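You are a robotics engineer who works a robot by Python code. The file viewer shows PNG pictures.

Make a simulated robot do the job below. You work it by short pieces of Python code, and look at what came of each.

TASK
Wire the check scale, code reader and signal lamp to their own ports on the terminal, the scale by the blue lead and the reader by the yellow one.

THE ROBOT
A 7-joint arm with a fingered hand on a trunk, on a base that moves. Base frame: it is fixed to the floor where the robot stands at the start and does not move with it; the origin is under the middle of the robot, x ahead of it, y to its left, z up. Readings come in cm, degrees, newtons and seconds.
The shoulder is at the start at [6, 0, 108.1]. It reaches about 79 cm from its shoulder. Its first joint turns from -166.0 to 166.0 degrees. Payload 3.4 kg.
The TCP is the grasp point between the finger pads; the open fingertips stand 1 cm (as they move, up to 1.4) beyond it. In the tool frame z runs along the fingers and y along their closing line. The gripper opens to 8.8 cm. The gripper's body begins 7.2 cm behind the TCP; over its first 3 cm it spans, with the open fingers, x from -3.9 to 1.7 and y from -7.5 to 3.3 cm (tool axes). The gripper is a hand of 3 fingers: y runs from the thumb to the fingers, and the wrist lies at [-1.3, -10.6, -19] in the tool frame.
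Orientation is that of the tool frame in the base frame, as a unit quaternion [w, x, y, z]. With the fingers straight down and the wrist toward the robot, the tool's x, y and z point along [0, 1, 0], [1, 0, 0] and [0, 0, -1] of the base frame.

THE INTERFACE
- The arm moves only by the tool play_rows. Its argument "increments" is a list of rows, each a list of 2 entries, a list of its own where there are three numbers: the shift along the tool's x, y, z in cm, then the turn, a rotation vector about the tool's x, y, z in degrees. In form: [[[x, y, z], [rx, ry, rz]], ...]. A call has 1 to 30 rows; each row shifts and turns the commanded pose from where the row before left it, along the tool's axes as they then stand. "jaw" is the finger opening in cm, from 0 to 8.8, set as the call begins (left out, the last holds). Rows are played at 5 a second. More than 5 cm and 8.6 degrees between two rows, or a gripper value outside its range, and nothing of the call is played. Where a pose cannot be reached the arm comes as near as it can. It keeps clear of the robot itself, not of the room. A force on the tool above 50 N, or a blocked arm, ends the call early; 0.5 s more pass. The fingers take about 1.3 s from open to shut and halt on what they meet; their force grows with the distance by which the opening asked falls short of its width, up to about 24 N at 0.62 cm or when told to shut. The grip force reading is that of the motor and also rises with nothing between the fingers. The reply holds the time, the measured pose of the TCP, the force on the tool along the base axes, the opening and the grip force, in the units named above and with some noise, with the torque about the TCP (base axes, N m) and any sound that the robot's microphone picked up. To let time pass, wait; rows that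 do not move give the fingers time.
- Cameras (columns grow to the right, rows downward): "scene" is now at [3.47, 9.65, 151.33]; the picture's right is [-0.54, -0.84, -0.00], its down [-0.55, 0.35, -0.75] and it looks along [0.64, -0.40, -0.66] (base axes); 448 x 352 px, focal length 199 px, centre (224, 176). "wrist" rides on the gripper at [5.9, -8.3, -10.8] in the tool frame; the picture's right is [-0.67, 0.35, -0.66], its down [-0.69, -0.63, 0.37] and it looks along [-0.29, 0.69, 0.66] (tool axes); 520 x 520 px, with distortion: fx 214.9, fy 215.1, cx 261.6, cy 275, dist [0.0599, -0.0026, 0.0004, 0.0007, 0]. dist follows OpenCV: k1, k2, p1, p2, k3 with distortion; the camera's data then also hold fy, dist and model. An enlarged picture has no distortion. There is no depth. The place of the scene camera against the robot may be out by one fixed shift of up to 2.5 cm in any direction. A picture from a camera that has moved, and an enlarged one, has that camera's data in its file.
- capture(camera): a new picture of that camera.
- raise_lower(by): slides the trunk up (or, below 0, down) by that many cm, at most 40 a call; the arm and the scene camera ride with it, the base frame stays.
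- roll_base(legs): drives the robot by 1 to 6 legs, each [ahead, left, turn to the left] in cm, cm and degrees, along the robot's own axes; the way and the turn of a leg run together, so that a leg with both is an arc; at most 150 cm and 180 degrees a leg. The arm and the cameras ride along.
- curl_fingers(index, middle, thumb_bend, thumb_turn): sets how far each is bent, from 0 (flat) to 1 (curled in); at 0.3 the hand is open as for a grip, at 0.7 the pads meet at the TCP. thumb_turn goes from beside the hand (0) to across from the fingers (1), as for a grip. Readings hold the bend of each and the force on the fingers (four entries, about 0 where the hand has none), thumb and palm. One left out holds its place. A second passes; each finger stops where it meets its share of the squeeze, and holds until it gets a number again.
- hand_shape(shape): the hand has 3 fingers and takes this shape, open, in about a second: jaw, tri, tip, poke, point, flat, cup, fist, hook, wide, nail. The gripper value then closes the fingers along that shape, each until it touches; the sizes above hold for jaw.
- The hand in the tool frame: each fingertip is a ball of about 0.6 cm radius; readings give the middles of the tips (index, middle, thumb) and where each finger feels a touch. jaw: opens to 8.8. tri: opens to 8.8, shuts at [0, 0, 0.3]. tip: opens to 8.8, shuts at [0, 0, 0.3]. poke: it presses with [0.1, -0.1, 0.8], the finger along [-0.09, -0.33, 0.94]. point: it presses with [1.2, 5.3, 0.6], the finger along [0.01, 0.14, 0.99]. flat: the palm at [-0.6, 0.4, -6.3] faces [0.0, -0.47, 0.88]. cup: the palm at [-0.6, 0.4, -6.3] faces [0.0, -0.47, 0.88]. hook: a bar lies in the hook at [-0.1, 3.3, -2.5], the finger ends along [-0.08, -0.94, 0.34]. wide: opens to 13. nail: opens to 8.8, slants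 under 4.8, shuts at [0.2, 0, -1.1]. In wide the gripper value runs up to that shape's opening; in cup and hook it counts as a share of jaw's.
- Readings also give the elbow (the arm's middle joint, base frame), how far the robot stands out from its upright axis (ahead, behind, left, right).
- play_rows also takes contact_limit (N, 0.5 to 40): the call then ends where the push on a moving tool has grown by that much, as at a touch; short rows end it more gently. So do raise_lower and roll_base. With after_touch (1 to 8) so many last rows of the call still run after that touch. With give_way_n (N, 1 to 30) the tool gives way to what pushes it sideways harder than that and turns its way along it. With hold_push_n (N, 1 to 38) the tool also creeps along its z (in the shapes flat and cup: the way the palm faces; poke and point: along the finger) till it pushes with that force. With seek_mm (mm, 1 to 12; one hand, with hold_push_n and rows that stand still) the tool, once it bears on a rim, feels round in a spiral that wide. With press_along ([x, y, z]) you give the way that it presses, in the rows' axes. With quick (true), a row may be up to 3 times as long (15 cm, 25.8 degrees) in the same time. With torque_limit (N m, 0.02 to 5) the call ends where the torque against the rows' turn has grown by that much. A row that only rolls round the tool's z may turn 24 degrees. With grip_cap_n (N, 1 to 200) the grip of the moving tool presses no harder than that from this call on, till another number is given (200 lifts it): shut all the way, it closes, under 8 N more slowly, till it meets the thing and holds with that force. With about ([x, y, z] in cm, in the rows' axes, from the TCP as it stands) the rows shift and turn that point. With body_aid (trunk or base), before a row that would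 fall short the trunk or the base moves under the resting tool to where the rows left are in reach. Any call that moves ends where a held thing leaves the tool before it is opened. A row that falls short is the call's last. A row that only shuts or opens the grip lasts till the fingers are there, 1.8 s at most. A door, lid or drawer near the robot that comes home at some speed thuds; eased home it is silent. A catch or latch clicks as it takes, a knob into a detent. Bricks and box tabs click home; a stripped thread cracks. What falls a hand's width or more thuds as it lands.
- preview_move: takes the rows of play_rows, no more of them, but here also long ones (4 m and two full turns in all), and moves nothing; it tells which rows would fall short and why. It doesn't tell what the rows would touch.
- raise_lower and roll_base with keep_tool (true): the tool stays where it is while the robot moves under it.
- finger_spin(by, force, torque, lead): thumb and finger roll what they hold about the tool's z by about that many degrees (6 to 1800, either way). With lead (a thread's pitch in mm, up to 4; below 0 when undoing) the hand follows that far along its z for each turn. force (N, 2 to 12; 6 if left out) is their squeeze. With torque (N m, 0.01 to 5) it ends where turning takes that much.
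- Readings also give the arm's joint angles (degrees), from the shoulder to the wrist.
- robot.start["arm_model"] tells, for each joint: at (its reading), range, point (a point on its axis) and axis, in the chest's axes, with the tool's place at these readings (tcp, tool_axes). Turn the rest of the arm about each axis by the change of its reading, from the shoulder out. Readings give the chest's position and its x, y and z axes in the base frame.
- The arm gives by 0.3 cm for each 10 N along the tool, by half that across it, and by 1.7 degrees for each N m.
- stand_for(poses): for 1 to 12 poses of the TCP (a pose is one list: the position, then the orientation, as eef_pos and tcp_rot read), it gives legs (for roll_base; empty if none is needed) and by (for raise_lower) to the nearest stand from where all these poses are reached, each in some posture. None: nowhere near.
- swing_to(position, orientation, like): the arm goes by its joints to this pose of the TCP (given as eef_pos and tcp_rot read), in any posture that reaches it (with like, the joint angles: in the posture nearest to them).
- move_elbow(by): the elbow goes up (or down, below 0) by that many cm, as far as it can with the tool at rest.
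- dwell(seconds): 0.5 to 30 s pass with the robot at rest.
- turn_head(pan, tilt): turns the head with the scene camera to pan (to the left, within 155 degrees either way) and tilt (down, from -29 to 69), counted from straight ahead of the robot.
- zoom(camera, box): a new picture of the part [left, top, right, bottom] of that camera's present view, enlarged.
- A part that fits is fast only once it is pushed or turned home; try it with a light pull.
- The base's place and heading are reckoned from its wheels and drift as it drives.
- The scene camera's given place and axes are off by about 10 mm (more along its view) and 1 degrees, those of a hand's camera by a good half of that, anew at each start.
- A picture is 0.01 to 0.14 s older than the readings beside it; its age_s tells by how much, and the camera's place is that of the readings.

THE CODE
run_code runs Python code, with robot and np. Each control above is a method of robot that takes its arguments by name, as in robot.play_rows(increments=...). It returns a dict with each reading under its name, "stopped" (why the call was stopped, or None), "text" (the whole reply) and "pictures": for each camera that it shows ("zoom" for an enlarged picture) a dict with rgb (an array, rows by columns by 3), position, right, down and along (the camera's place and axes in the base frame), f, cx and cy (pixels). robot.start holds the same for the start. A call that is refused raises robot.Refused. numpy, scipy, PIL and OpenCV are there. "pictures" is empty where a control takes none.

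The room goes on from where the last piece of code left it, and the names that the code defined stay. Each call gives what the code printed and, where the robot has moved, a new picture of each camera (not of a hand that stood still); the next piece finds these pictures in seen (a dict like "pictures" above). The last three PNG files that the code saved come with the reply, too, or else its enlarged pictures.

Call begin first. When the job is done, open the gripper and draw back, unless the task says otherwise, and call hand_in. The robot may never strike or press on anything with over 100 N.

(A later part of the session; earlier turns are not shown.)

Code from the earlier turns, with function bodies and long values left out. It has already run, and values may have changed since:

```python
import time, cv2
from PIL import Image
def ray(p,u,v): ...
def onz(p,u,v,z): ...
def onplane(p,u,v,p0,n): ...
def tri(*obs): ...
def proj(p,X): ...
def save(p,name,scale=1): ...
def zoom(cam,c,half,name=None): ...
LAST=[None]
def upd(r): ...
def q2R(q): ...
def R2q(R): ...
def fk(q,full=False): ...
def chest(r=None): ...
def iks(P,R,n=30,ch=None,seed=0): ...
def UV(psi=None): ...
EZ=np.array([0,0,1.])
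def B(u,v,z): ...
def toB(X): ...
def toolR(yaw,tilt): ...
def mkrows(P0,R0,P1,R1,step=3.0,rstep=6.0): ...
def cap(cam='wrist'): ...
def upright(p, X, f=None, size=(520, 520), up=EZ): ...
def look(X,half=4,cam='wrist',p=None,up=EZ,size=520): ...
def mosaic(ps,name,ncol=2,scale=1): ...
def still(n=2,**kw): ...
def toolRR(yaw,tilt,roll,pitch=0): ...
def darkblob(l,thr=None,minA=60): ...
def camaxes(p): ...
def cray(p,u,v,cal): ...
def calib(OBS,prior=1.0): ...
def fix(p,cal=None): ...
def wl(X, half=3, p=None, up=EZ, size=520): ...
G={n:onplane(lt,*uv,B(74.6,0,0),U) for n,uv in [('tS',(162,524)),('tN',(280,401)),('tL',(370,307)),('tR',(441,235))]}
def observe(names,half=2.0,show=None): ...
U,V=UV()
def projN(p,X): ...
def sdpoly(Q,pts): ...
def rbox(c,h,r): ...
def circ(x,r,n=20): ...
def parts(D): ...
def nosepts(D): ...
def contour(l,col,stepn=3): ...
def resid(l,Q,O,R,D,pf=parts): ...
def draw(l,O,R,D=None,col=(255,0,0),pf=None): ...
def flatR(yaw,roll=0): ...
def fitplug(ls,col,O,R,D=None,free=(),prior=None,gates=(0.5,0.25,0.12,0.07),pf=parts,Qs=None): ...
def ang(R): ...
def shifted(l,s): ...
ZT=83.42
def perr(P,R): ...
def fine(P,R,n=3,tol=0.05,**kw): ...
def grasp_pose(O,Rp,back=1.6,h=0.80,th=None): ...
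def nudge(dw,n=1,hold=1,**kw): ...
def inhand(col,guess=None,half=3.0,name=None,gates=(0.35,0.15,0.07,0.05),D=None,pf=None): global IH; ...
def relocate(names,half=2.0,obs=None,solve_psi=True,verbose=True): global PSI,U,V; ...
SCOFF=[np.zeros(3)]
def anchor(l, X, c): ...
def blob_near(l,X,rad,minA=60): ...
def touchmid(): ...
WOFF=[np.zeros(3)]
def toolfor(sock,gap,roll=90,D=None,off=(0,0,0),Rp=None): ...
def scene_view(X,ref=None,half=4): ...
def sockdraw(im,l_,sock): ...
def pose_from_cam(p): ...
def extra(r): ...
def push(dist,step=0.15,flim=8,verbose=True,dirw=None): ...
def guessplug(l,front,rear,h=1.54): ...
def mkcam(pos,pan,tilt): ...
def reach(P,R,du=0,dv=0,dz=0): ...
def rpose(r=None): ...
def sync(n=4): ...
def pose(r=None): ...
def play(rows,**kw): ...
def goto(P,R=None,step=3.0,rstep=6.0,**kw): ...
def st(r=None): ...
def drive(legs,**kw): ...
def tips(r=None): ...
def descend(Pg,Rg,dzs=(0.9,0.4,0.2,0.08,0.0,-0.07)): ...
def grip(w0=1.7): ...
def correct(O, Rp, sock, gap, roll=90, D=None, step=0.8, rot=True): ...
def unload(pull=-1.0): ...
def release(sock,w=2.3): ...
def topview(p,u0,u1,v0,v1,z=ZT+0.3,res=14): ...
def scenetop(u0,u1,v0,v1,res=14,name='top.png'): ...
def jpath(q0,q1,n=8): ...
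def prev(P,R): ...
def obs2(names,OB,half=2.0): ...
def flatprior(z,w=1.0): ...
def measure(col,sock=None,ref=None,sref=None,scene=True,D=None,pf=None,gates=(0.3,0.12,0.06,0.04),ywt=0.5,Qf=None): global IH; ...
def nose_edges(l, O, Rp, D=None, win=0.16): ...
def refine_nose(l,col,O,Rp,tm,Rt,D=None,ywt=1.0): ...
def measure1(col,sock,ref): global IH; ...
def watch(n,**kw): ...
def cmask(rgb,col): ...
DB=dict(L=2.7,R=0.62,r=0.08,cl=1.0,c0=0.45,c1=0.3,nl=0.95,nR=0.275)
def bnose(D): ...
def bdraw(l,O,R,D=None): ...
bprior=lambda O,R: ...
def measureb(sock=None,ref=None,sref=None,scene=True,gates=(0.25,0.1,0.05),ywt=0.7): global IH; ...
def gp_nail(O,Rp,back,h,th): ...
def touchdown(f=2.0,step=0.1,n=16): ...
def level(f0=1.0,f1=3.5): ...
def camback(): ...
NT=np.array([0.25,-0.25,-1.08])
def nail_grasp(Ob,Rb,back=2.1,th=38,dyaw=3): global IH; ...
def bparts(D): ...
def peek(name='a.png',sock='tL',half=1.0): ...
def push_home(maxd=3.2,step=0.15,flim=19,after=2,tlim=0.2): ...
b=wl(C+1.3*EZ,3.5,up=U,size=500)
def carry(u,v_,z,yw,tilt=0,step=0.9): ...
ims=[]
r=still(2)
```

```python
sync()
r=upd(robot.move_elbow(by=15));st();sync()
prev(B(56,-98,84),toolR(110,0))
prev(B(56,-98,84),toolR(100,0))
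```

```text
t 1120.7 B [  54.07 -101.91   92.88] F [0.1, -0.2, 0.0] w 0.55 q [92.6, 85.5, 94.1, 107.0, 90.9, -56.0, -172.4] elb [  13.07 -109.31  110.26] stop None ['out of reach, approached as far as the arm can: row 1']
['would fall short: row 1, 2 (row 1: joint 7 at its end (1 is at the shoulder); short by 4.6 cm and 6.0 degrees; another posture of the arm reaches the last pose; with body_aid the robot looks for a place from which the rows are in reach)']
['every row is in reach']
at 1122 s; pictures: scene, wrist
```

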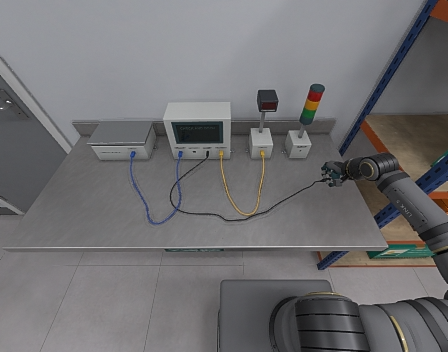

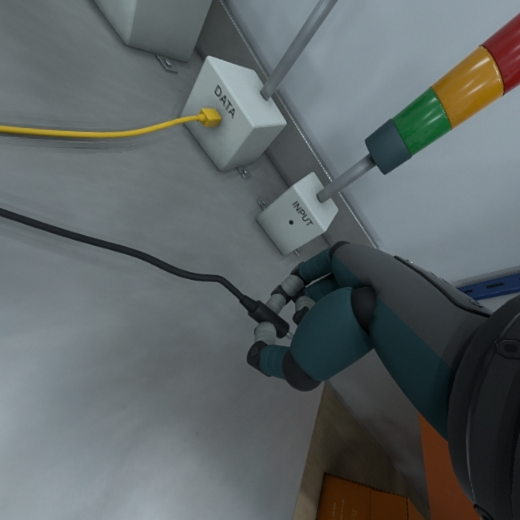

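```python
ok=carry(54,-100,93,90)
r=drive([[2,-8,0]],keep_tool=True);st()
prev(B(58,-102,103),toolR(92,0))
```

```text
(54, -100, 93) [-0.08, 0.24, -0.03] [0.31, 0.73, -0.93] [0.22, -1.15, -1.08] 8.6 [92.2, 81.7, 92.8, 112.6, 84.0, -55.0, -155.2]
base [-1.87, -91.43, -5.8] [  6.73 -91.   107.92] None []
t 1127.5 B [  54.03 -100.17   93.1 ] F [-0.3, 0.8, 0.4] w 0.47 q [89.9, 76.9, 93.2, 125.4, 77.9, -55.9, -136.5] elb [  16.18 -116.11  113.76] stop None []
['every row is in reach']
at 1128 s; pictures: scene, wrist
```

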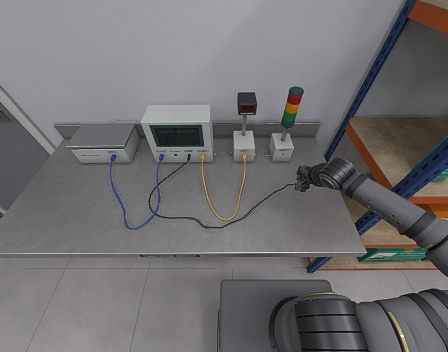

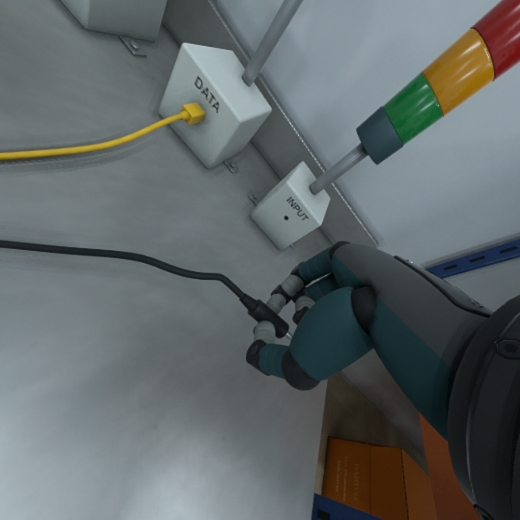

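```python
p=cap('scene')
o,d=ray(p,311,269);X=o+d*(0-o[2])/d[2];print('post foot',toB(X))
for zz in (60,90,110,130): print(zz,proj(p,X+zz*EZ))
print('wrist',toB(pose()[0]+pose()[1]@np.array([-1.3,-10.6,-19])),'elbow',toB(np.array(LAST[0]['elbow'])))
```

```text
post foot [  50.66 -136.63    0.  ]
60 [353.46 232.84]
90 [395.26 197.25]
110 [442.23 157.25]
130 [524.69  87.03]
wrist [  43.4  -101.44  112.09] elbow [  16.18 -116.11  113.76]
at 1128 s; pictures: none, as the robot has not moved
```

```python
for a in [(56,-102,102,90),(60,-103,100,95),(58,-101,90,105),(57,-100,85,110)]:
    ok=carry(*a)
    if not ok: break
st();z=scenetop(28,85,-130,-15,res=9)
```

```text
(56, -102, 102) [0.03, 0.29, -0.05] [0.31, 0.73, -0.93] [0.08, -1.21, -1.15] 8.7 [87.6, 72.3, 104.8, 113.7, 93.0, -63.8, -147.3]
(60, -103, 100) [-0.04, 0.24, 0.36] [0.31, 0.73, -0.93] [0.08, -1.21, -1.15] 8.7 [80.1, 75.3, 99.6, 103.4, 93.1, -61.1, -157.2]
(58, -101, 90) [-0.07, -0.01, -0.17] [0.31, 0.73, -0.93] [0.08, -1.21, -1.15] 8.8 [83.5, 84.7, 88.7, 112.2, 83.8, -51.0, -162.6]
(57, -100, 85) [0.26, -0.15, 0.22] [0.31, 0.73, -0.93] [0.08, -1.21, -1.15] 8.7 [83.8, 90.8, 82.0, 112.7, 78.8, -46.6, -168.0]
t 1139.5 B [ 56.92 -99.95  84.98] F [-0.1, 0.6, 0.2] w 0.47 q [83.8, 90.8, 82.0, 112.7, 78.8, -46.6, -168.0] elb [  19.01 -116.72  108.07] stop None []
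at 1140 s; pictures: scene, wrist, top.png
```

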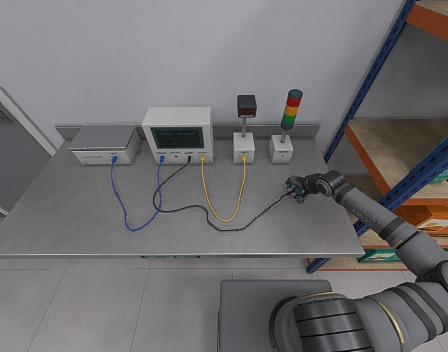

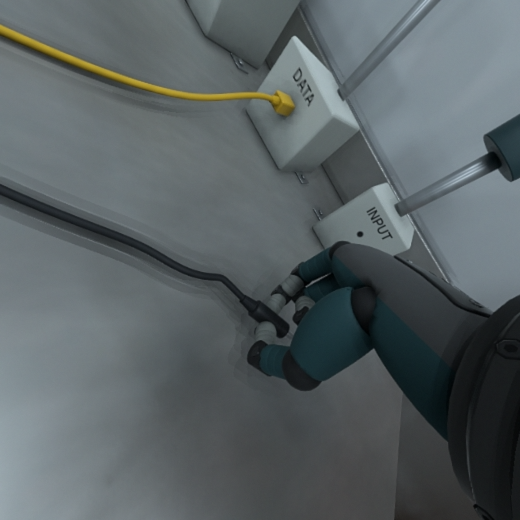

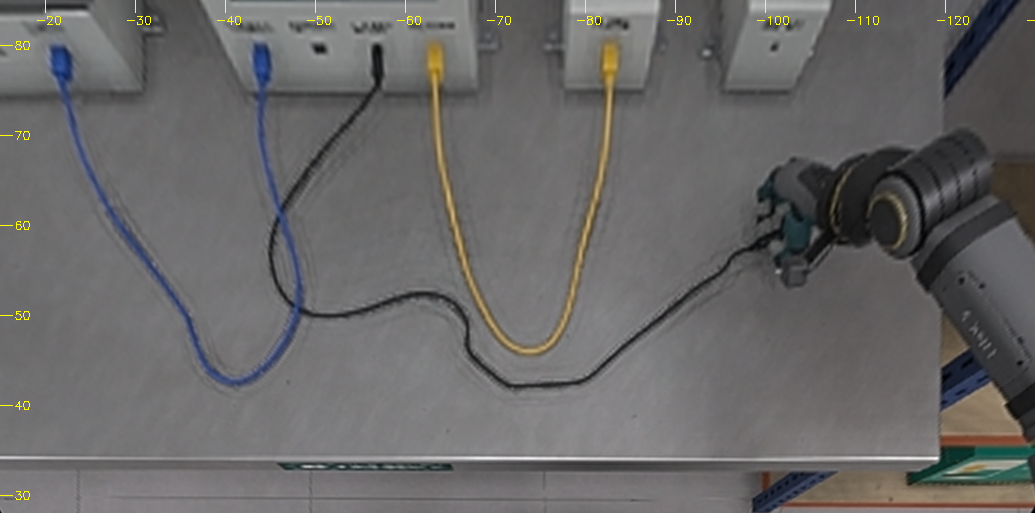

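```python
r=goto(B(57,-100,ZT+0.1),toolR(110,0),step=0.5);r=still(2);print(r['mean force'],tips()[:,2]-ZT)
r=touchdown(f=1.2,step=0.1,n=9);print(r['mean force'],r['finger forces'],tips()[:,2]-ZT,toB(pose()[0]))
r=still(8,jaw=2.6);print(r['finger forces'],r['mean force'],r['width'],r.get('touch'))
r=nudge(3*EZ,6);r=still(3);print(r['finger forces'],r['mean force'])
r=goto(B(55,-100,92),toolR(100,0),step=2);st()
r=goto(B(54,-100,92),toolR(40,10),step=2,rstep=7);st()
r=goto(B(56,-100,91),toolR(0,38),step=2,rstep=7);st()
```

```text
[-0.38, -0.04, -0.29] [0.88 4.77 1.1 ]
[-0.22, -0.05, 1.43] [10.2, 0.1, 0.0, 0.0, 9.6, 0.0] [0.56 4.45 0.73] [  57.   -100.     83.02]
[1.5, 0.1, 0.0, 0.1, 0.0, 0.0] [-0.19, 0.06, 1.2] 2.58 [[0.34, 1.61, -0.38], None, None]
[0.0, 0.0, 0.0, 0.1, 0.0, 0.0] [-0.06, 0.1, -0.23]
t 1152.1 B [ 54.8  -99.96  91.85] F [0.0, -0.6, -0.7] w 2.69 q [88.7, 84.3, 91.6, 121.5, 79.2, -54.6, -152.2] elb [  16.71 -116.94  111.6 ] stop None []
t 1154.5 B [ 54.02 -99.92  91.98] F [0.6, 0.8, 0.4] w 2.69 q [79.7, 79.9, 91.1, 128.7, 60.3, -82.9, -73.9] elb [  20.57 -115.66  113.01] stop None []
t 1156.5 B [ 56.02 -99.94  90.96] F [-0.9, 0.0, 0.3] w 2.69 q [69.9, 87.0, 85.0, 130.2, 40.8, -102.1, -19.9] elb [  24.86 -114.27  108.29] stop None []
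at 1157 s; pictures: scene, wrist
```

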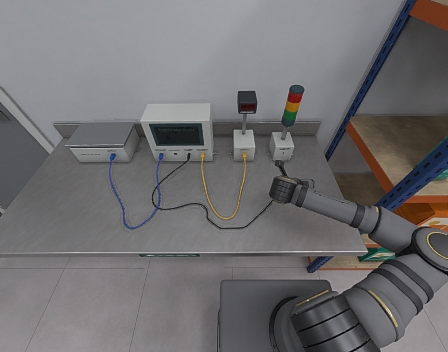

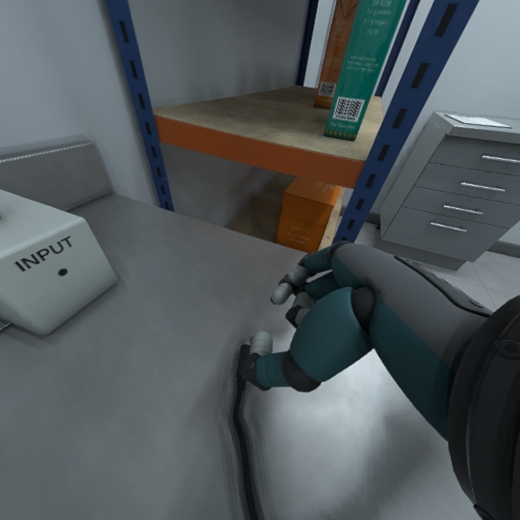

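```python
print({n:toB(G[n]) for n in G}, WOFF, SCOFF)
obs=[];LS=[]
def sockobs():
    p=cap();l=wl(G['lamp'],2.5,p=p);c=darkblob(l);print(c,toB(l['position']))
    obs.append(('lamp',l,c));im=l['rgb'].copy();cv2.circle(im,(int(c[0]),int(c[1])),3,(255,0,0),-1);LS.append(im)
sockobs()
r=goto(B(58,-108,91),toolR(5,38),step=2);still(2);sockobs()
r=goto(B(60,-108,90),toolR(30,20),step=2);still(2);sockobs();st()
r=goto(B(64,-100,90),toolR(0,38),step=2);still(2);sockobs();st()
mosaic(LS,'a.png')
A=np.zeros((3,3));b=np.zeros(3)
for n,l,c in obs:
    o,d=ray(l,*c);M=np.eye(3)-np.outer(d,d);A+=M;b+=M@o
X=np.linalg.solve(A,b);print('tri',toB(X),[round(float(np.linalg.norm(np.cross(ray(l,*c)[1],X-ray(l,*c)[0]))),3) for n,l,c in obs])
```

```text
{'tS': array([ 74.69, -45.78,  88.47]), 'tN': array([ 74.7 , -51.79,  88.47]), 'tL': array([ 74.69, -57.8 ,  88.47]), 'tR': array([ 74.68, -63.81,  88.47]), 'scale': array([ 74.66, -24.8 ,  88.47]), 'reader': array([ 74.69, -81.75,  88.47]), 'lamp': array([ 74.73, -98.8 ,  88.47])} [array([-0.11,  0.17, -0.15])] [array([ 0.58,  2.1 , -0.38])]
[302.77 257.74] [ 54.03 -91.2  104.03]
None [ 55.35 -99.45 103.93]
Traceback (most recent call last):
  File "code141", line 8, in <module>
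    r=goto(B(58,-108,91),toolR(5,38),step=2);still(2);sockobs()
                                                      ~~~~~~~^^
  File "code141", line 6, in sockobs
    obs.append(('lamp',l,c));im=l['rgb'].copy();cv2.circle(im,(int(c[0]),int(c[1])),3,(255,0,0),-1);LS.append(im)
                                                                   ~^^^
TypeError: 'NoneType' object is not subscriptable
at 1159 s; pictures: scene, wrist, 1717_zoom.png, 1721_zoom.png
```

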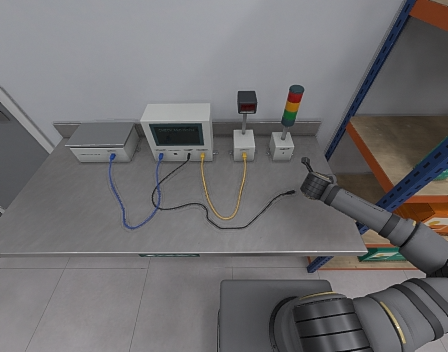

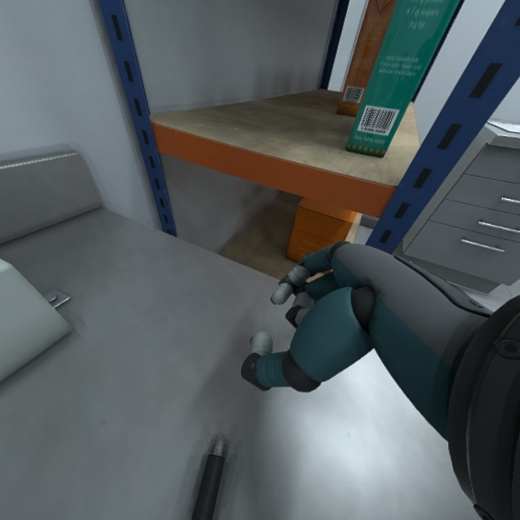

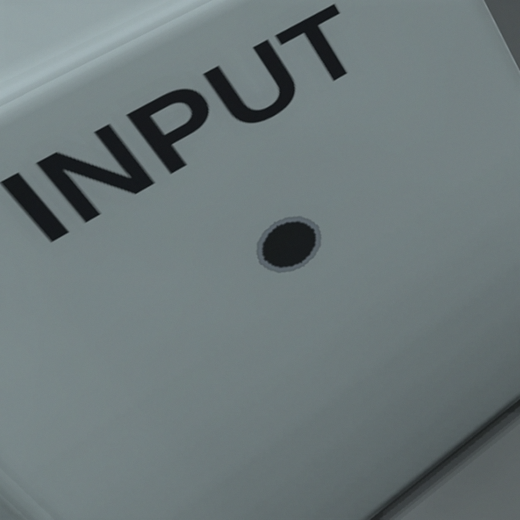

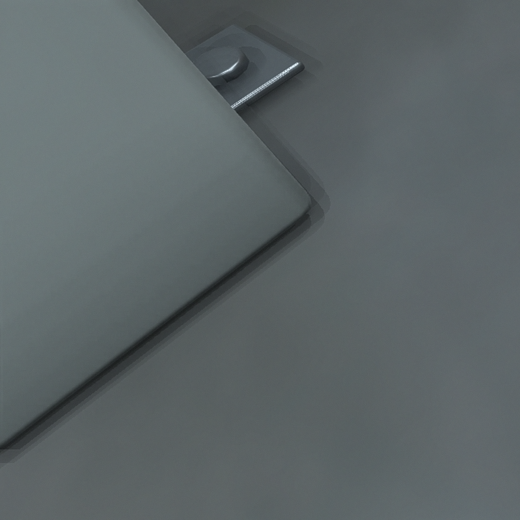

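```python
obs=obs[:1]
r=goto(B(60,-107,90),toolR(45,20),step=2);still(2);sockobs();st()
r=goto(B(65,-100,90),toolR(0,38),step=2);still(2);sockobs();st()
r=goto(B(62,-92,91),toolR(0,38),step=2);still(2);sockobs();st()
mosaic(LS,'a.png')
A=np.zeros((3,3));b=np.zeros(3)
for n,l,c in obs:
    o,d=ray(l,*c);M=np.eye(3)-np.outer(d,d);A+=M;b+=M@o
X=np.linalg.solve(A,b);print('tri',toB(X),[round(float(np.linalg.norm(np.cross(ray(l,*c)[1],X-ray(l,*c)[0]))),3) for n,l,c in obs])
lf=wl(X+0.5*EZ,7,size=700);save(lf['rgb'],'b.png')
```

```text
[294.23 272.75] [ 55.4  -99.19 102.91]
t 1161.3 B [  60.  -107.    89.9] F [0.7, 0.4, -0.3] w 2.69 q [84.7, 77.5, 83.4, 114.2, 62.0, -54.9, -85.5] elb [  18.29 -116.37  112.69] stop None []
[305.06 250.3 ] [ 63.12 -91.21 102.91]
t 1164.2 B [ 65.02 -99.84  89.92] F [0.6, 0.9, 0.0] w 2.69 q [55.9, 84.4, 81.5, 107.3, 42.9, -92.4, -23.1] elb [  29.97 -110.57  109.17] stop None []
[290.95 240.46] [ 60.25 -83.19 103.91]
t 1166.2 B [ 62.04 -91.86  90.99] F [-0.8, -0.7, -0.4] w 2.69 q [46.1, 81.9, 81.3, 111.9, 48.2, -101.8, -12.9] elb [  33.17 -107.35  110.65] stop None []
tri [ 74.59 -99.17  88.51] [0.015, 0.073, 0.047, 0.081]
at 1166 s; pictures: scene, wrist, a.png, b.png
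```

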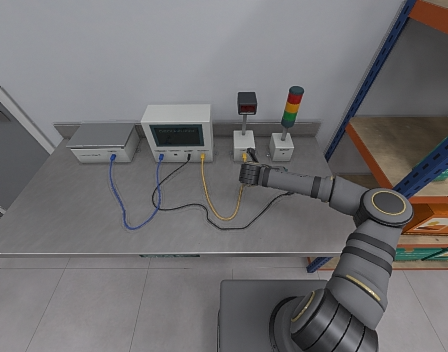

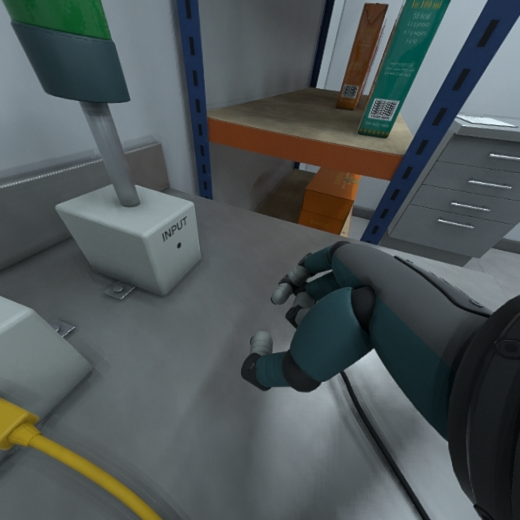

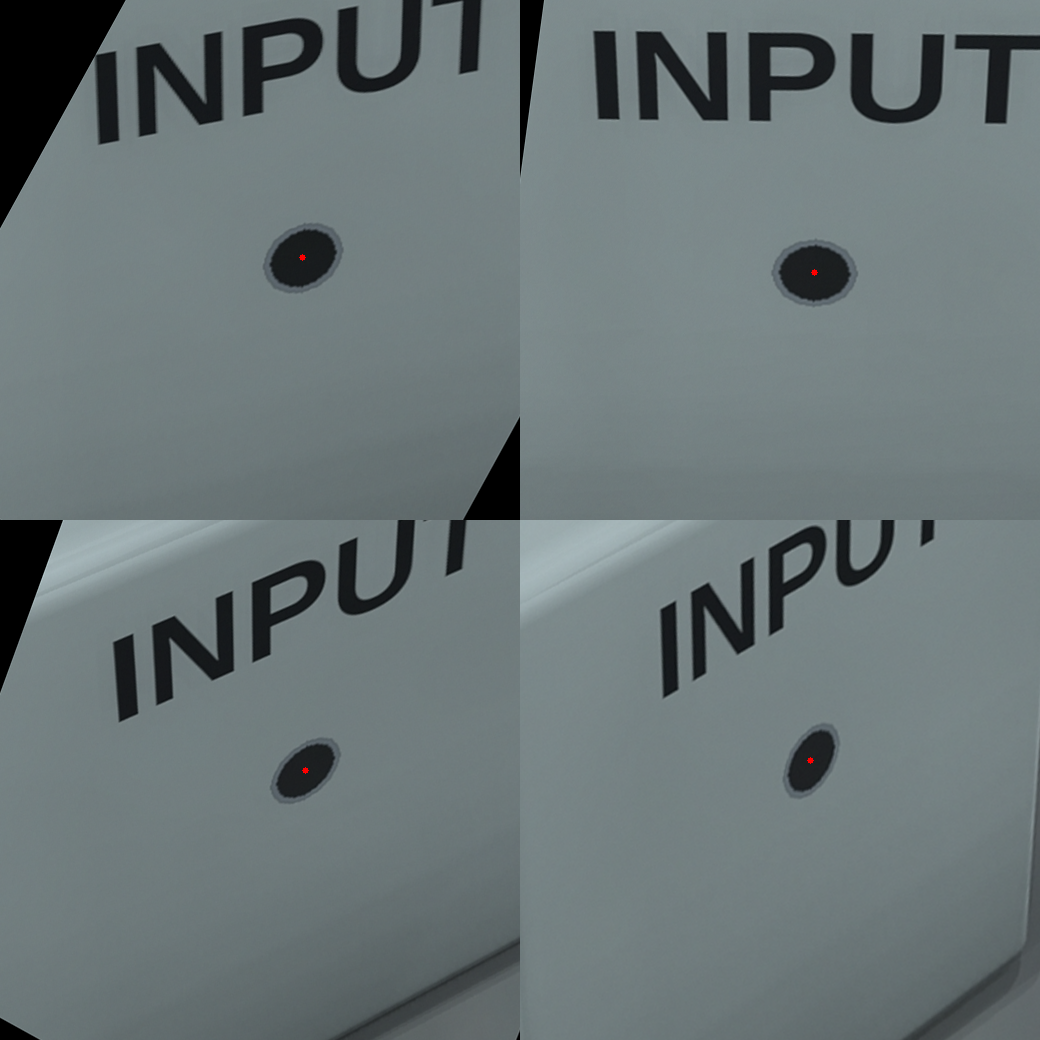

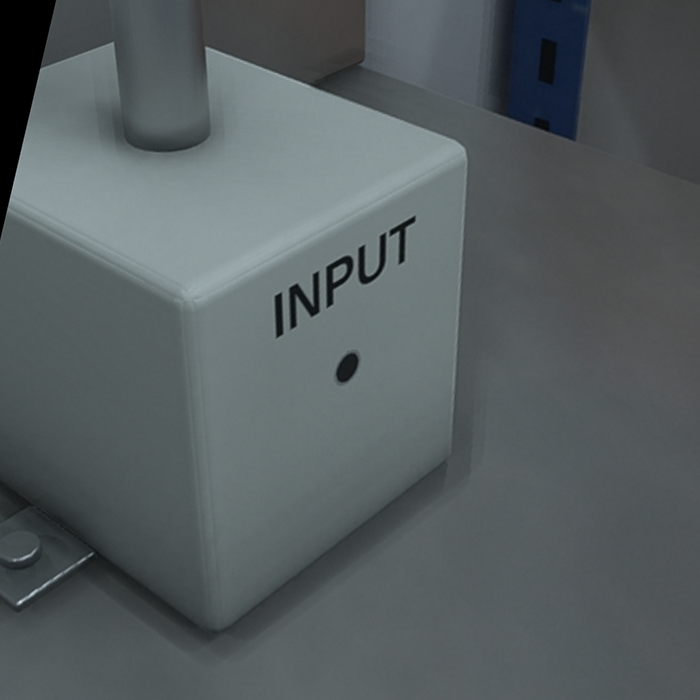

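```python
G['lamp']=X.copy()
def hit(l,px,py,z):
    o,d=ray(l,px,py);return toB(o+d*(z-o[2])/d[2])
a=hit(lf,240,618,ZT+0.1);b=hit(lf,440,468,ZT+0.1);print(a,b,np.degrees(np.arctan2(b[0]-a[0],a[1]-b[1])))
a=hit(lf,277,338,90.0);b=hit(lf,408,262,90.0);print(a,b,np.degrees(np.arctan2(b[0]-a[0],a[1]-b[1])))
r=goto(B(56,-99,91),toolR(-20,30),step=2)
r=goto(B(56,-99,89),toolR(-60,30),step=2);still(2);st()
l=wl(B(57,-100,ZT+0.6),4,up=U,size=600);save(l['rgb'],'a.png')
```

```text
[ 74.97 -96.11  83.52] [  74.9  -102.78   83.52] -0.5834771808214688
[ 74.93 -97.48  90.  ] [  74.87 -101.28   90.  ] -0.8390296843626155
t 1170.4 B [ 55.93 -98.82  88.89] F [0.4, -0.1, 0.1] w 2.69 q [24.6, 61.8, 50.1, 82.2, 108.9, -102.5, 19.2] elb [ 35.71 -99.03 118.26] stop None []
at 1170 s; pictures: scene, wrist, a.png
```

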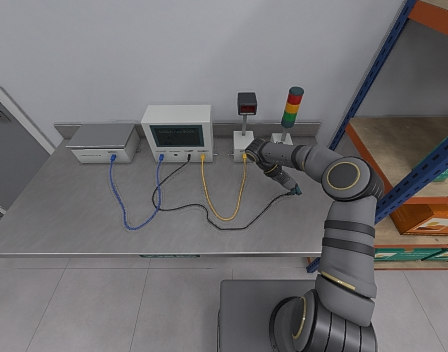

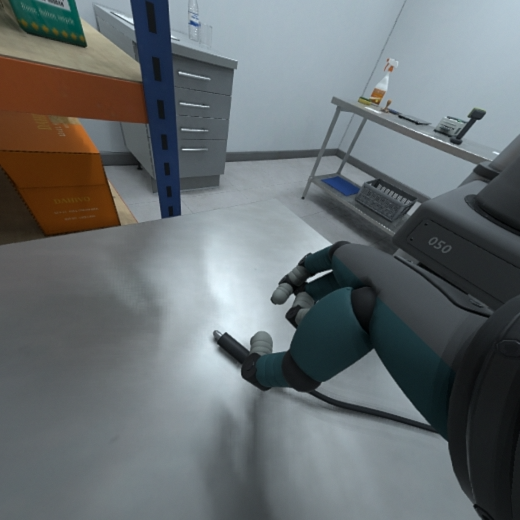

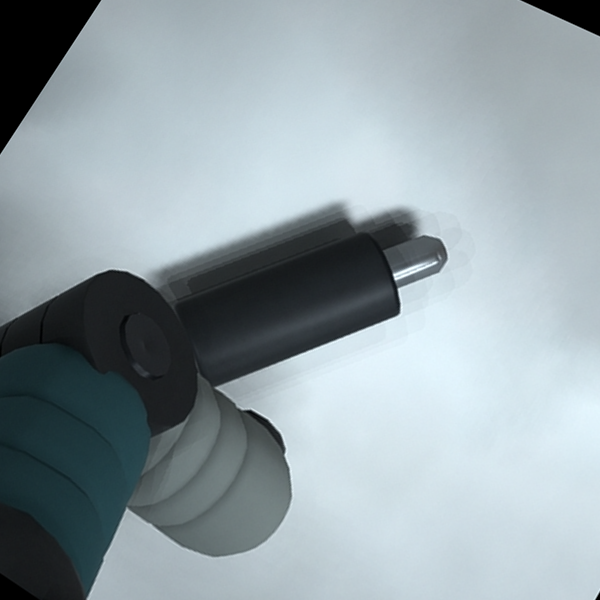

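```python
r=goto(B(54.5,-96,88),toolR(-62,38),step=1.5);still(3,jaw=2.4);st()
l=wl(B(57,-100,ZT+0.6),3.2,up=U,size=600)
Ob,Rb,_,inf=fitplug([l],'black',B(57.4,-101.3,ZT+0.62),flatR(-66),D=DB,pf=bparts,prior=bprior,gates=(0.8,0.4,0.2,0.1,0.05))
print(toB(Ob),ang(Rb),inf);save(bdraw(l,Ob,Rb),'m.png')
Rg=toolR(ang(Rb)[0]+3,38);C=Ob-2.1*Rb[:,0];prev(C-Rg@NT,Rg)
```

```text
t 1172.6 B [ 54.4  -95.84  87.9 ] F [-0.7, -0.9, 0.4] w 2.3 q [16.6, 60.9, 44.4, 85.4, 111.4, -101.8, 31.6] elb [ 36.14 -95.76 118.16] stop None []
[  57.25 -101.03   84.04] [-74.12  -0.16 -36.48] [(136, 0.01)]
['every row is in reach']
at 1173 s; pictures: scene, wrist, m.png
```

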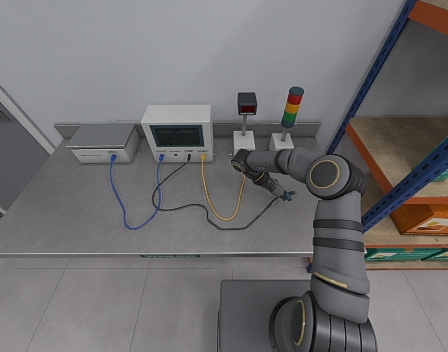

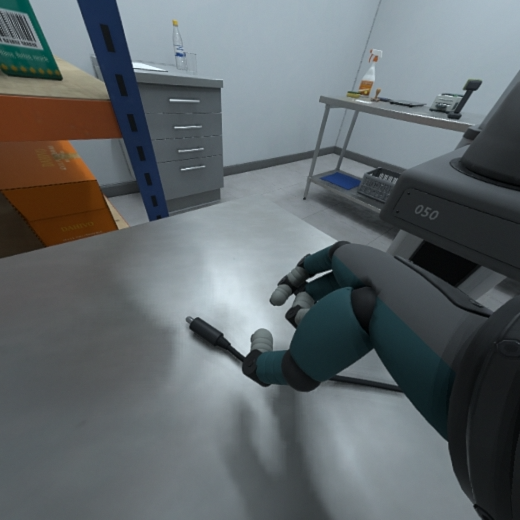

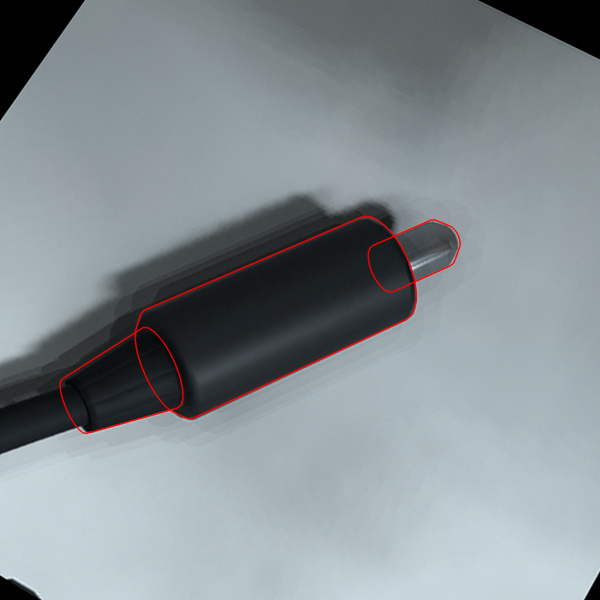

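```python
r=goto(C-Rg@NT+3*EZ,Rg,step=1.2)
nail_grasp(Ob,Rb,back=2.1,th=38,dyaw=3);st()
l=wl(Ob+EZ-0.7*Rb[:,0],3.2,up=Rb[:,0],size=600);save(l['rgb'],'a.png')
```

```text
0.9 [-0.14, -0.17, -0.29] [0.1, 0.0, 0.0, 0.0, 0.1, 0.0] [1.32 2.99 1.22] None
0.6 [-0.18, 0.35, -0.22] [0.0, 0.0, 0.0, 0.1, 0.0, 0.1] [1.08 2.75 0.98] None
0.45 [0.14, 0.21, 0.0] [0.1, 0.1, 0.0, 0.0, 0.0, 0.0] [1.02 2.69 0.92] None
0.33 [-0.23, 0.02, 0.65] [0.0, 0.3, 0.0, 0.1, 0.1, 0.0] [0.92 2.59 0.82] [None, [-0.95, -0.12, -2.07], None]
0.24 [0.07, -0.1, 0.97] [0.3, 0.0, 0.0, 0.0, 1.2, 0.1] [0.71 2.38 0.75] [[-0.21, 1.41, -0.51], None, [-0.26, -2.07, -0.58]]
light [[0.28, 0.81, -1.0], [-0.73, -0.3, -4.2], [0.17, -1.43, -1.06]] [1.6, 0.0, 0.1, 0.0, 2.6, 0.0] [0.09, 0.05, 0.97] [0.68 2.58 0.65]
[2.0, 0.0, 0.0, 0.0, 4.4, 0.0] [0.88, 0.81, 2.63] [0.65 2.55 0.63]
[2.2, 0.0, 0.0, 0.0, 4.6, 0.0] [0.27, 0.84, 3.74] [0.64 2.54 0.62]
[3.6, 0.0, 0.1, 0.0, 5.6, 0.0] [0.47, 0.9, 5.71] [0.83 2.63 0.88]
firm [[0.3, 0.71, -1.05], [-0.65, -0.19, -4.88], [0.16, -1.26, -1.12]] [11.8, 0.1, 0.1, 0.0, 8.3, 0.1] [[0.06, 0.61, -0.91], None, [0.2, -0.83, -1.13]] [-0.6, 0.5, 5.7] [0.73 3.17 0.7 ]
[[0.2, 0.77, -0.97], [-0.76, -0.31, -4.58], [0.21, -1.3, -1.12]] [3.4, 0.1, 0.1, 0.0, 3.4, 0.1] [[0.28, 0.35, -0.91], None, [0.09, -0.86, -1.13]]
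t 1187.2 B [ 56.55 -99.58  83.93] F [0.2, 0.0, -0.1] w 0.64 q [15.0, 71.5, 39.4, 68.4, 111.4, -102.4, 29.0] elb [ 38.06 -95.45 113.71] stop None []
at 1187 s; pictures: scene, wrist, a.png
```

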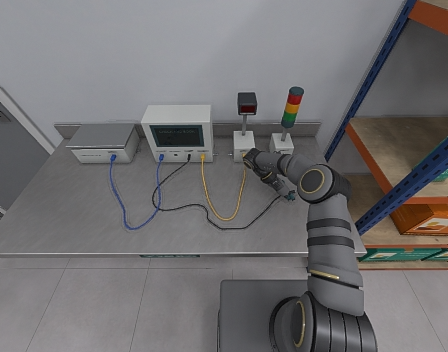

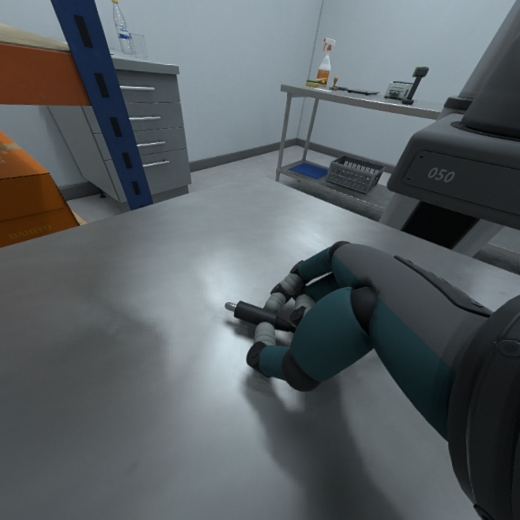

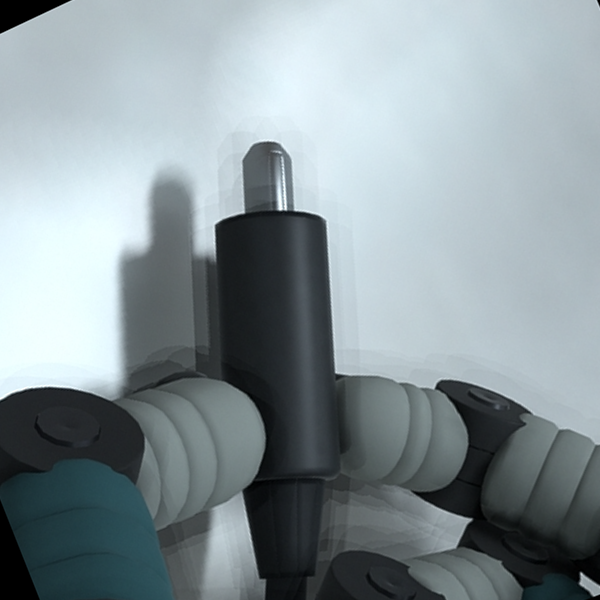

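```python
r=still(6,jaw=0,grip_cap_n=9);print(r['finger forces'],r['fingertips'],r.get('touch'))
watch(3)
WOFF[0]=np.zeros(3)
if LAST[0]['finger forces'][0]>5:
    ok=carry(57,-100,88,-65,38)
    O,Rp,ls=measureb(scene=True)
```

```text
[3.9, 0.0, 0.0, 0.1, 3.8, 0.1] [[0.2, 0.77, -0.97], [-0.76, -0.31, -4.58], [0.2, -1.32, -1.22]] [[0.34, 0.4, -0.99], None, [0.13, -0.79, -1.04]]
1189.0 [0.2, 0.77, -0.97] [0.2, -1.32, -1.22] 3.8 0.69
1189.5 [0.2, 0.77, -0.97] [0.2, -1.32, -1.22] 3.8 0.69
1190.0 [0.2, 0.77, -0.97] [0.2, -1.32, -1.22] 3.9 0.69
at 1190 s; pictures: scene, wrist
```

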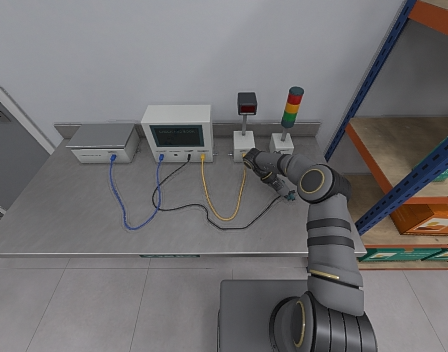

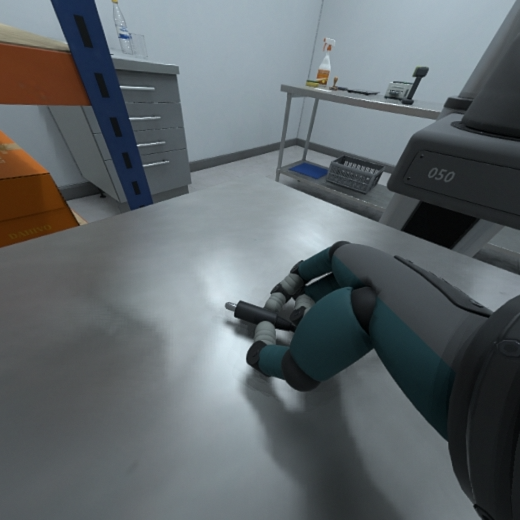

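```python
r=nudge(-0.6*EZ,3);r=touchdown(f=1.2,step=0.1,n=6);print(r['mean force'],tips()[:,2]-ZT)
r=still(8,jaw=2.5);print(r['finger forces'],r['mean force'])
r=nudge(1.6*EZ,4);r=still(4)
l=wl(Ob-1.0*Rb[:,0],3.2,up=Rb[:,0],size=600)
Ob,Rb,_,inf=fitplug([l],'black',Ob,Rb,D=DB,pf=bparts,prior=bprior,gates=(0.6,0.3,0.15,0.07))
print(toB(Ob),ang(Rb),inf);save(bdraw(l,Ob,Rb),'m.png')
```

```text
[0.3, 0.32, 1.51] [0.59 2.84 0.78]
[1.7, 0.0, 0.0, 0.1, 3.7, 0.0] [-0.24, -0.07, 3.14]
[  57.18 -101.48   84.05] [-74.56  -0.13 -84.06] [(152, 0.021)]
at 1198 s; pictures: scene, wrist, m.png
```

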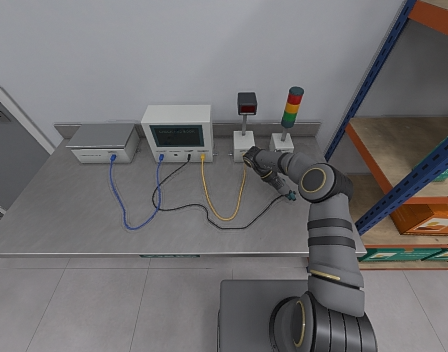

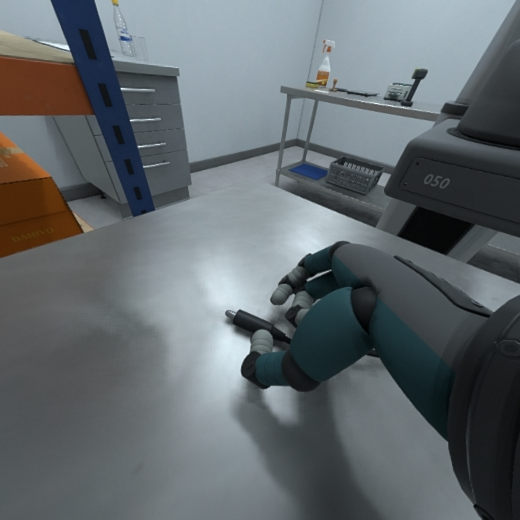

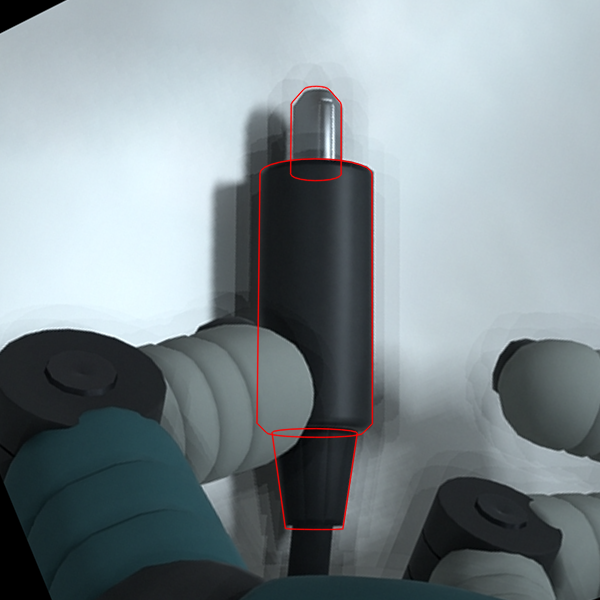

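```python
Rg=toolR(ang(Rb)[0]+2,38);C=Ob-2.0*Rb[:,0];C[2]=ZT+0.62;Pg=C-Rg@NT
goto(Pg+1.2*EZ,Rg,step=1,rstep=3)
for dz in (0.7,0.5,0.35,0.24,0.16):
    r=play(mkrows(*pose(),Pg+dz*EZ,Rg,0.6)+[[[0,0,0],[0,0,0]]]*2)
    print(dz,r.get('mean force'),r['finger forces'],tips()[:,2]-ZT)
    if max(r['finger forces'])>0.8 or r['stopped'] or r['mean force'][2]>1.5: break
r=still(12,jaw=0,grip_cap_n=1.5);print('light',r['fingertips'],r['finger forces'],r['mean force'],tips()[:,2]-ZT)
for i in range(6):
    if r['mean force'][2]>2.5: break
    r=nudge(-0.1*EZ,hold=2);print(r['finger forces'],r['mean force'],tips()[:,2]-ZT)
for c in (4,7,9):
    r=still(6,grip_cap_n=c);print(c,r['fingertips'],r['finger forces'],r.get('touch'),r['mean force'],r.get('gripper_force'))
P,R=rpose();IH=(R.T@(Ob-P),R.T@flatR(ang(Rb)[0]))
for i in range(4):
    r=nudge(0.15*EZ,hold=2);print(r['fingertips'],r['finger forces'],r['mean force'])
r=nudge(0.5*EZ,hold=3);print(r['fingertips'],r['finger forces'],r.get('touch'))
```

```text
0.7 [0.28, 0.08, -0.21] [0.1, 0.0, 0.1, 0.1, 0.0, 0.1] [1.15 2.81 1.35]
0.5 [0.07, -0.09, -0.04] [0.0, 0.0, 0.0, 0.0, 0.1, 0.0] [1.03 2.69 1.23]
0.35 [-0.21, 0.25, -0.28] [0.0, 0.1, 0.0, 0.1, 0.0, 0.0] [0.82 2.48 1.02]
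0.24 [-0.15, 0.37, -0.49] [0.2, 0.0, 0.1, 0.0, 0.3, 0.0] [0.81 2.47 1.  ]
0.16 [-0.3, 0.21, 2.6] [1.8, 0.0, 0.0, 0.0, 1.4, 0.0] [0.77 2.43 0.96]
light [[0.35, 0.92, -1.02], [-0.63, -0.23, -4.27], [0.27, -1.34, -1.2]] [1.8, 0.1, 0.1, 0.0, 1.9, 0.0] [0.21, 0.12, 1.65] [0.75 2.71 0.84]
[2.8, 0.1, 0.0, 0.1, 3.1, 0.0] [0.06, 0.4, 3.44] [0.69 2.7  0.83]
4 [[0.22, 0.88, -1.06], [-0.74, -0.23, -4.59], [0.17, -1.27, -1.14]] [5.2, 0.0, 0.0, 0.0, 3.6, 0.0] [[0.11, 0.76, -0.81], None, [0.04, -1.01, -1.18]] [-0.29, 0.36, 3.24] 4.5
7 [[0.28, 0.83, -1.12], [-0.75, -0.07, -4.91], [0.34, -1.19, -1.21]] [7.7, 0.0, 0.1, 0.1, 6.3, 0.1] [[0.19, 0.61, -0.89], None, [0.19, -0.88, -1.12]] [-0.35, 0.35, 2.79] 6.4
9 [[0.28, 0.83, -1.12], [-0.75, -0.07, -4.91], [0.34, -1.19, -1.21]] [11.7, 0.1, 0.0, 0.0, 8.7, 0.1] [[0.25, 0.72, -0.78], None, [0.24, -0.84, -1.15]] [-0.22, 0.01, 3.57] 8.7
[[0.27, 0.8, -1.03], [-0.75, -0.07, -4.91], [0.34, -1.19, -1.21]] [9.9, 0.1, 0.0, 0.0, 7.8, 0.0] [0.02, -0.57, 1.84]
[[0.31, 0.86, -0.97], [-0.63, -0.21, -4.73], [0.23, -1.13, -1.07]] [4.0, 0.1, 0.0, 0.0, 3.9, 0.1] [-0.05, 0.17, -0.24]
[[0.31, 0.86, -0.97], [-0.63, -0.21, -4.73], [0.23, -1.13, -1.07]] [4.0, 0.0, 0.1, 0.0, 4.1, 0.0] [0.2, 0.22, 0.14]
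[[0.31, 0.86, -0.97], [-0.63, -0.21, -4.73], [0.23, -1.13, -1.07]] [4.0, 0.1, 0.0, 0.0, 4.0, 0.0] [-0.12, -0.03, -0.5]
[[0.31, 0.86, -0.97], [-0.63, -0.21, -4.73], [0.23, -1.13, -1.07]] [4.0, 0.0, 0.1, 0.0, 4.1, 0.1] [[0.27, 0.54, -0.98], None, [0.22, -0.81, -1.13]]
at 1213 s; pictures: scene, wrist
```

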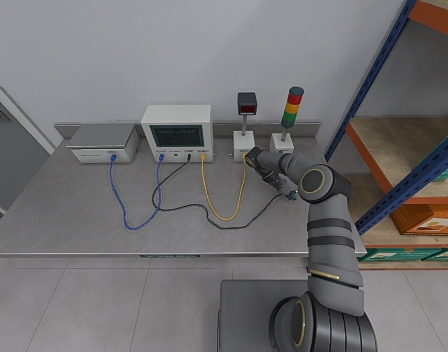

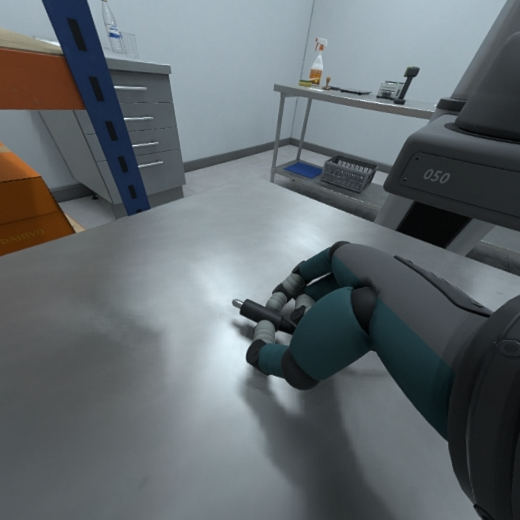

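```python
for c in (11,15):
    r=still(6,grip_cap_n=c);print(c,r['fingertips'],r['finger forces'],r.get('touch'),r.get('gripper_force'),extra(r))
    if r['finger forces'][0]>7: break
print(r['text'])
```

```text
11 [[0.31, 0.86, -0.97], [-0.67, -0.27, -4.79], [0.24, -1.19, -1.21]] [4.6, 0.1, 0.0, 0.0, 4.6, 0.0] [[0.33, 0.5, -0.97], None, [0.18, -0.86, -1.16]] 5.1 []
15 [[0.26, 0.85, -0.97], [-0.72, -0.27, -4.9], [0.24, -1.19, -1.21]] [6.0, 0.0, 0.0, 0.1, 6.0, 0.0] [[0.4, 0.49, -0.83], None, [0.24, -0.74, -1.23]] 6.3 []
t: 1215.7
eef_pos: [46.71, -105.03, 84.2]
tcp_rot: [0.205, 0.734, -0.596, 0.253]
ft_force: [-0.4, 0.1, 0.7]
mean force: [0.02, 0.0, -0.08]
torque: [-0.01, 0.0, 0.01]
width: 0.78
gripper_force: 6.3
shape: nail
bend: [0.74, 1.0, 0.5, 1.0]
finger forces: [6.0, 0.0, 0.0, 0.1, 6.0, 0.0]
fingertips: [[0.26, 0.85, -0.97], [-0.72, -0.27, -4.9], [0.24, -1.19, -1.21]]
touch: [[0.4, 0.49, -0.83], -, [0.24, -0.74, -1.23]]
joint angles: [15.2, 71.5, 39.0, 67.3, 112.2, -102.9, 28.9]
elbow: [28.64, -99.04, 113.72]
joints allow a turn about the tool's z of: [130.0, -360.0]
trunk travel left (down, up): [-55.2, 3.8]
robot x, y, heading: [-1.87, -91.41, -5.8]
stands out: [62.1, 27.8, 26.3, 28.1]
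chest position: [-2.02, -91.12, 107.87]
chest axes: [[0.9948, -0.102, -0.0001], [0.102, 0.9948, -0.0005], [0.0002, 0.0005, 1.0]]
head pan, tilt: [0.0, 50.0]
at 1216 s; pictures: scene, wrist
```

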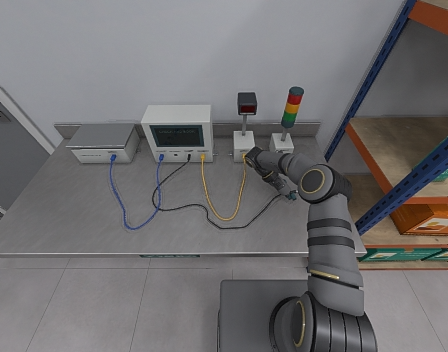

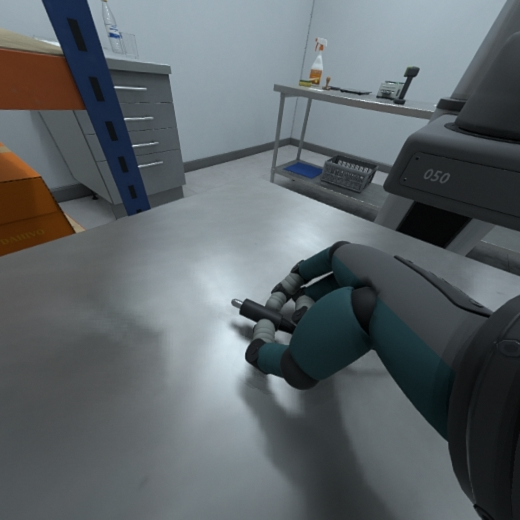

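```python
for c in (19,23):
    r=still(6,grip_cap_n=c);print(c,r['fingertips'],r['finger forces'],r.get('touch'),r.get('gripper_force'),extra(r))
    if r['finger forces'][0]>8.5: break
watch(3)
WOFF[0]=np.zeros(3)
O,Rp,ls=measureb(scene=False)
```

```text
19 [[0.26, 0.85, -0.97], [-0.72, -0.27, -4.9], [0.28, -1.17, -1.17]] [7.8, 0.0, 0.1, 0.0, 7.8, 0.0] [[0.26, 0.49, -0.91], None, [0.15, -0.69, -1.11]] 8.8 []
23 [[0.26, 0.85, -0.97], [-0.72, -0.27, -4.9], [0.27, -1.13, -1.18]] [9.5, 0.0, 0.0, 0.0, 9.6, 0.1] [[0.25, 0.45, -0.97], None, [0.16, -0.64, -1.09]] 10.2 []
1218.8 [0.26, 0.85, -0.97] [0.27, -1.13, -1.18] 9.5 0.69
1219.3 [0.26, 0.85, -0.97] [0.27, -1.13, -1.18] 9.5 0.69
1219.8 [0.26, 0.85, -0.97] [0.27, -1.13, -1.18] 9.6 0.69
ang [-78.85  -2.66] [(162, 0.013)] IH [1.64 0.15 0.4 ] theta 40.7 side 6.3 grip pt [-1.96  0.05  0.11]
at 1220 s; pictures: scene, wrist, m.png
```

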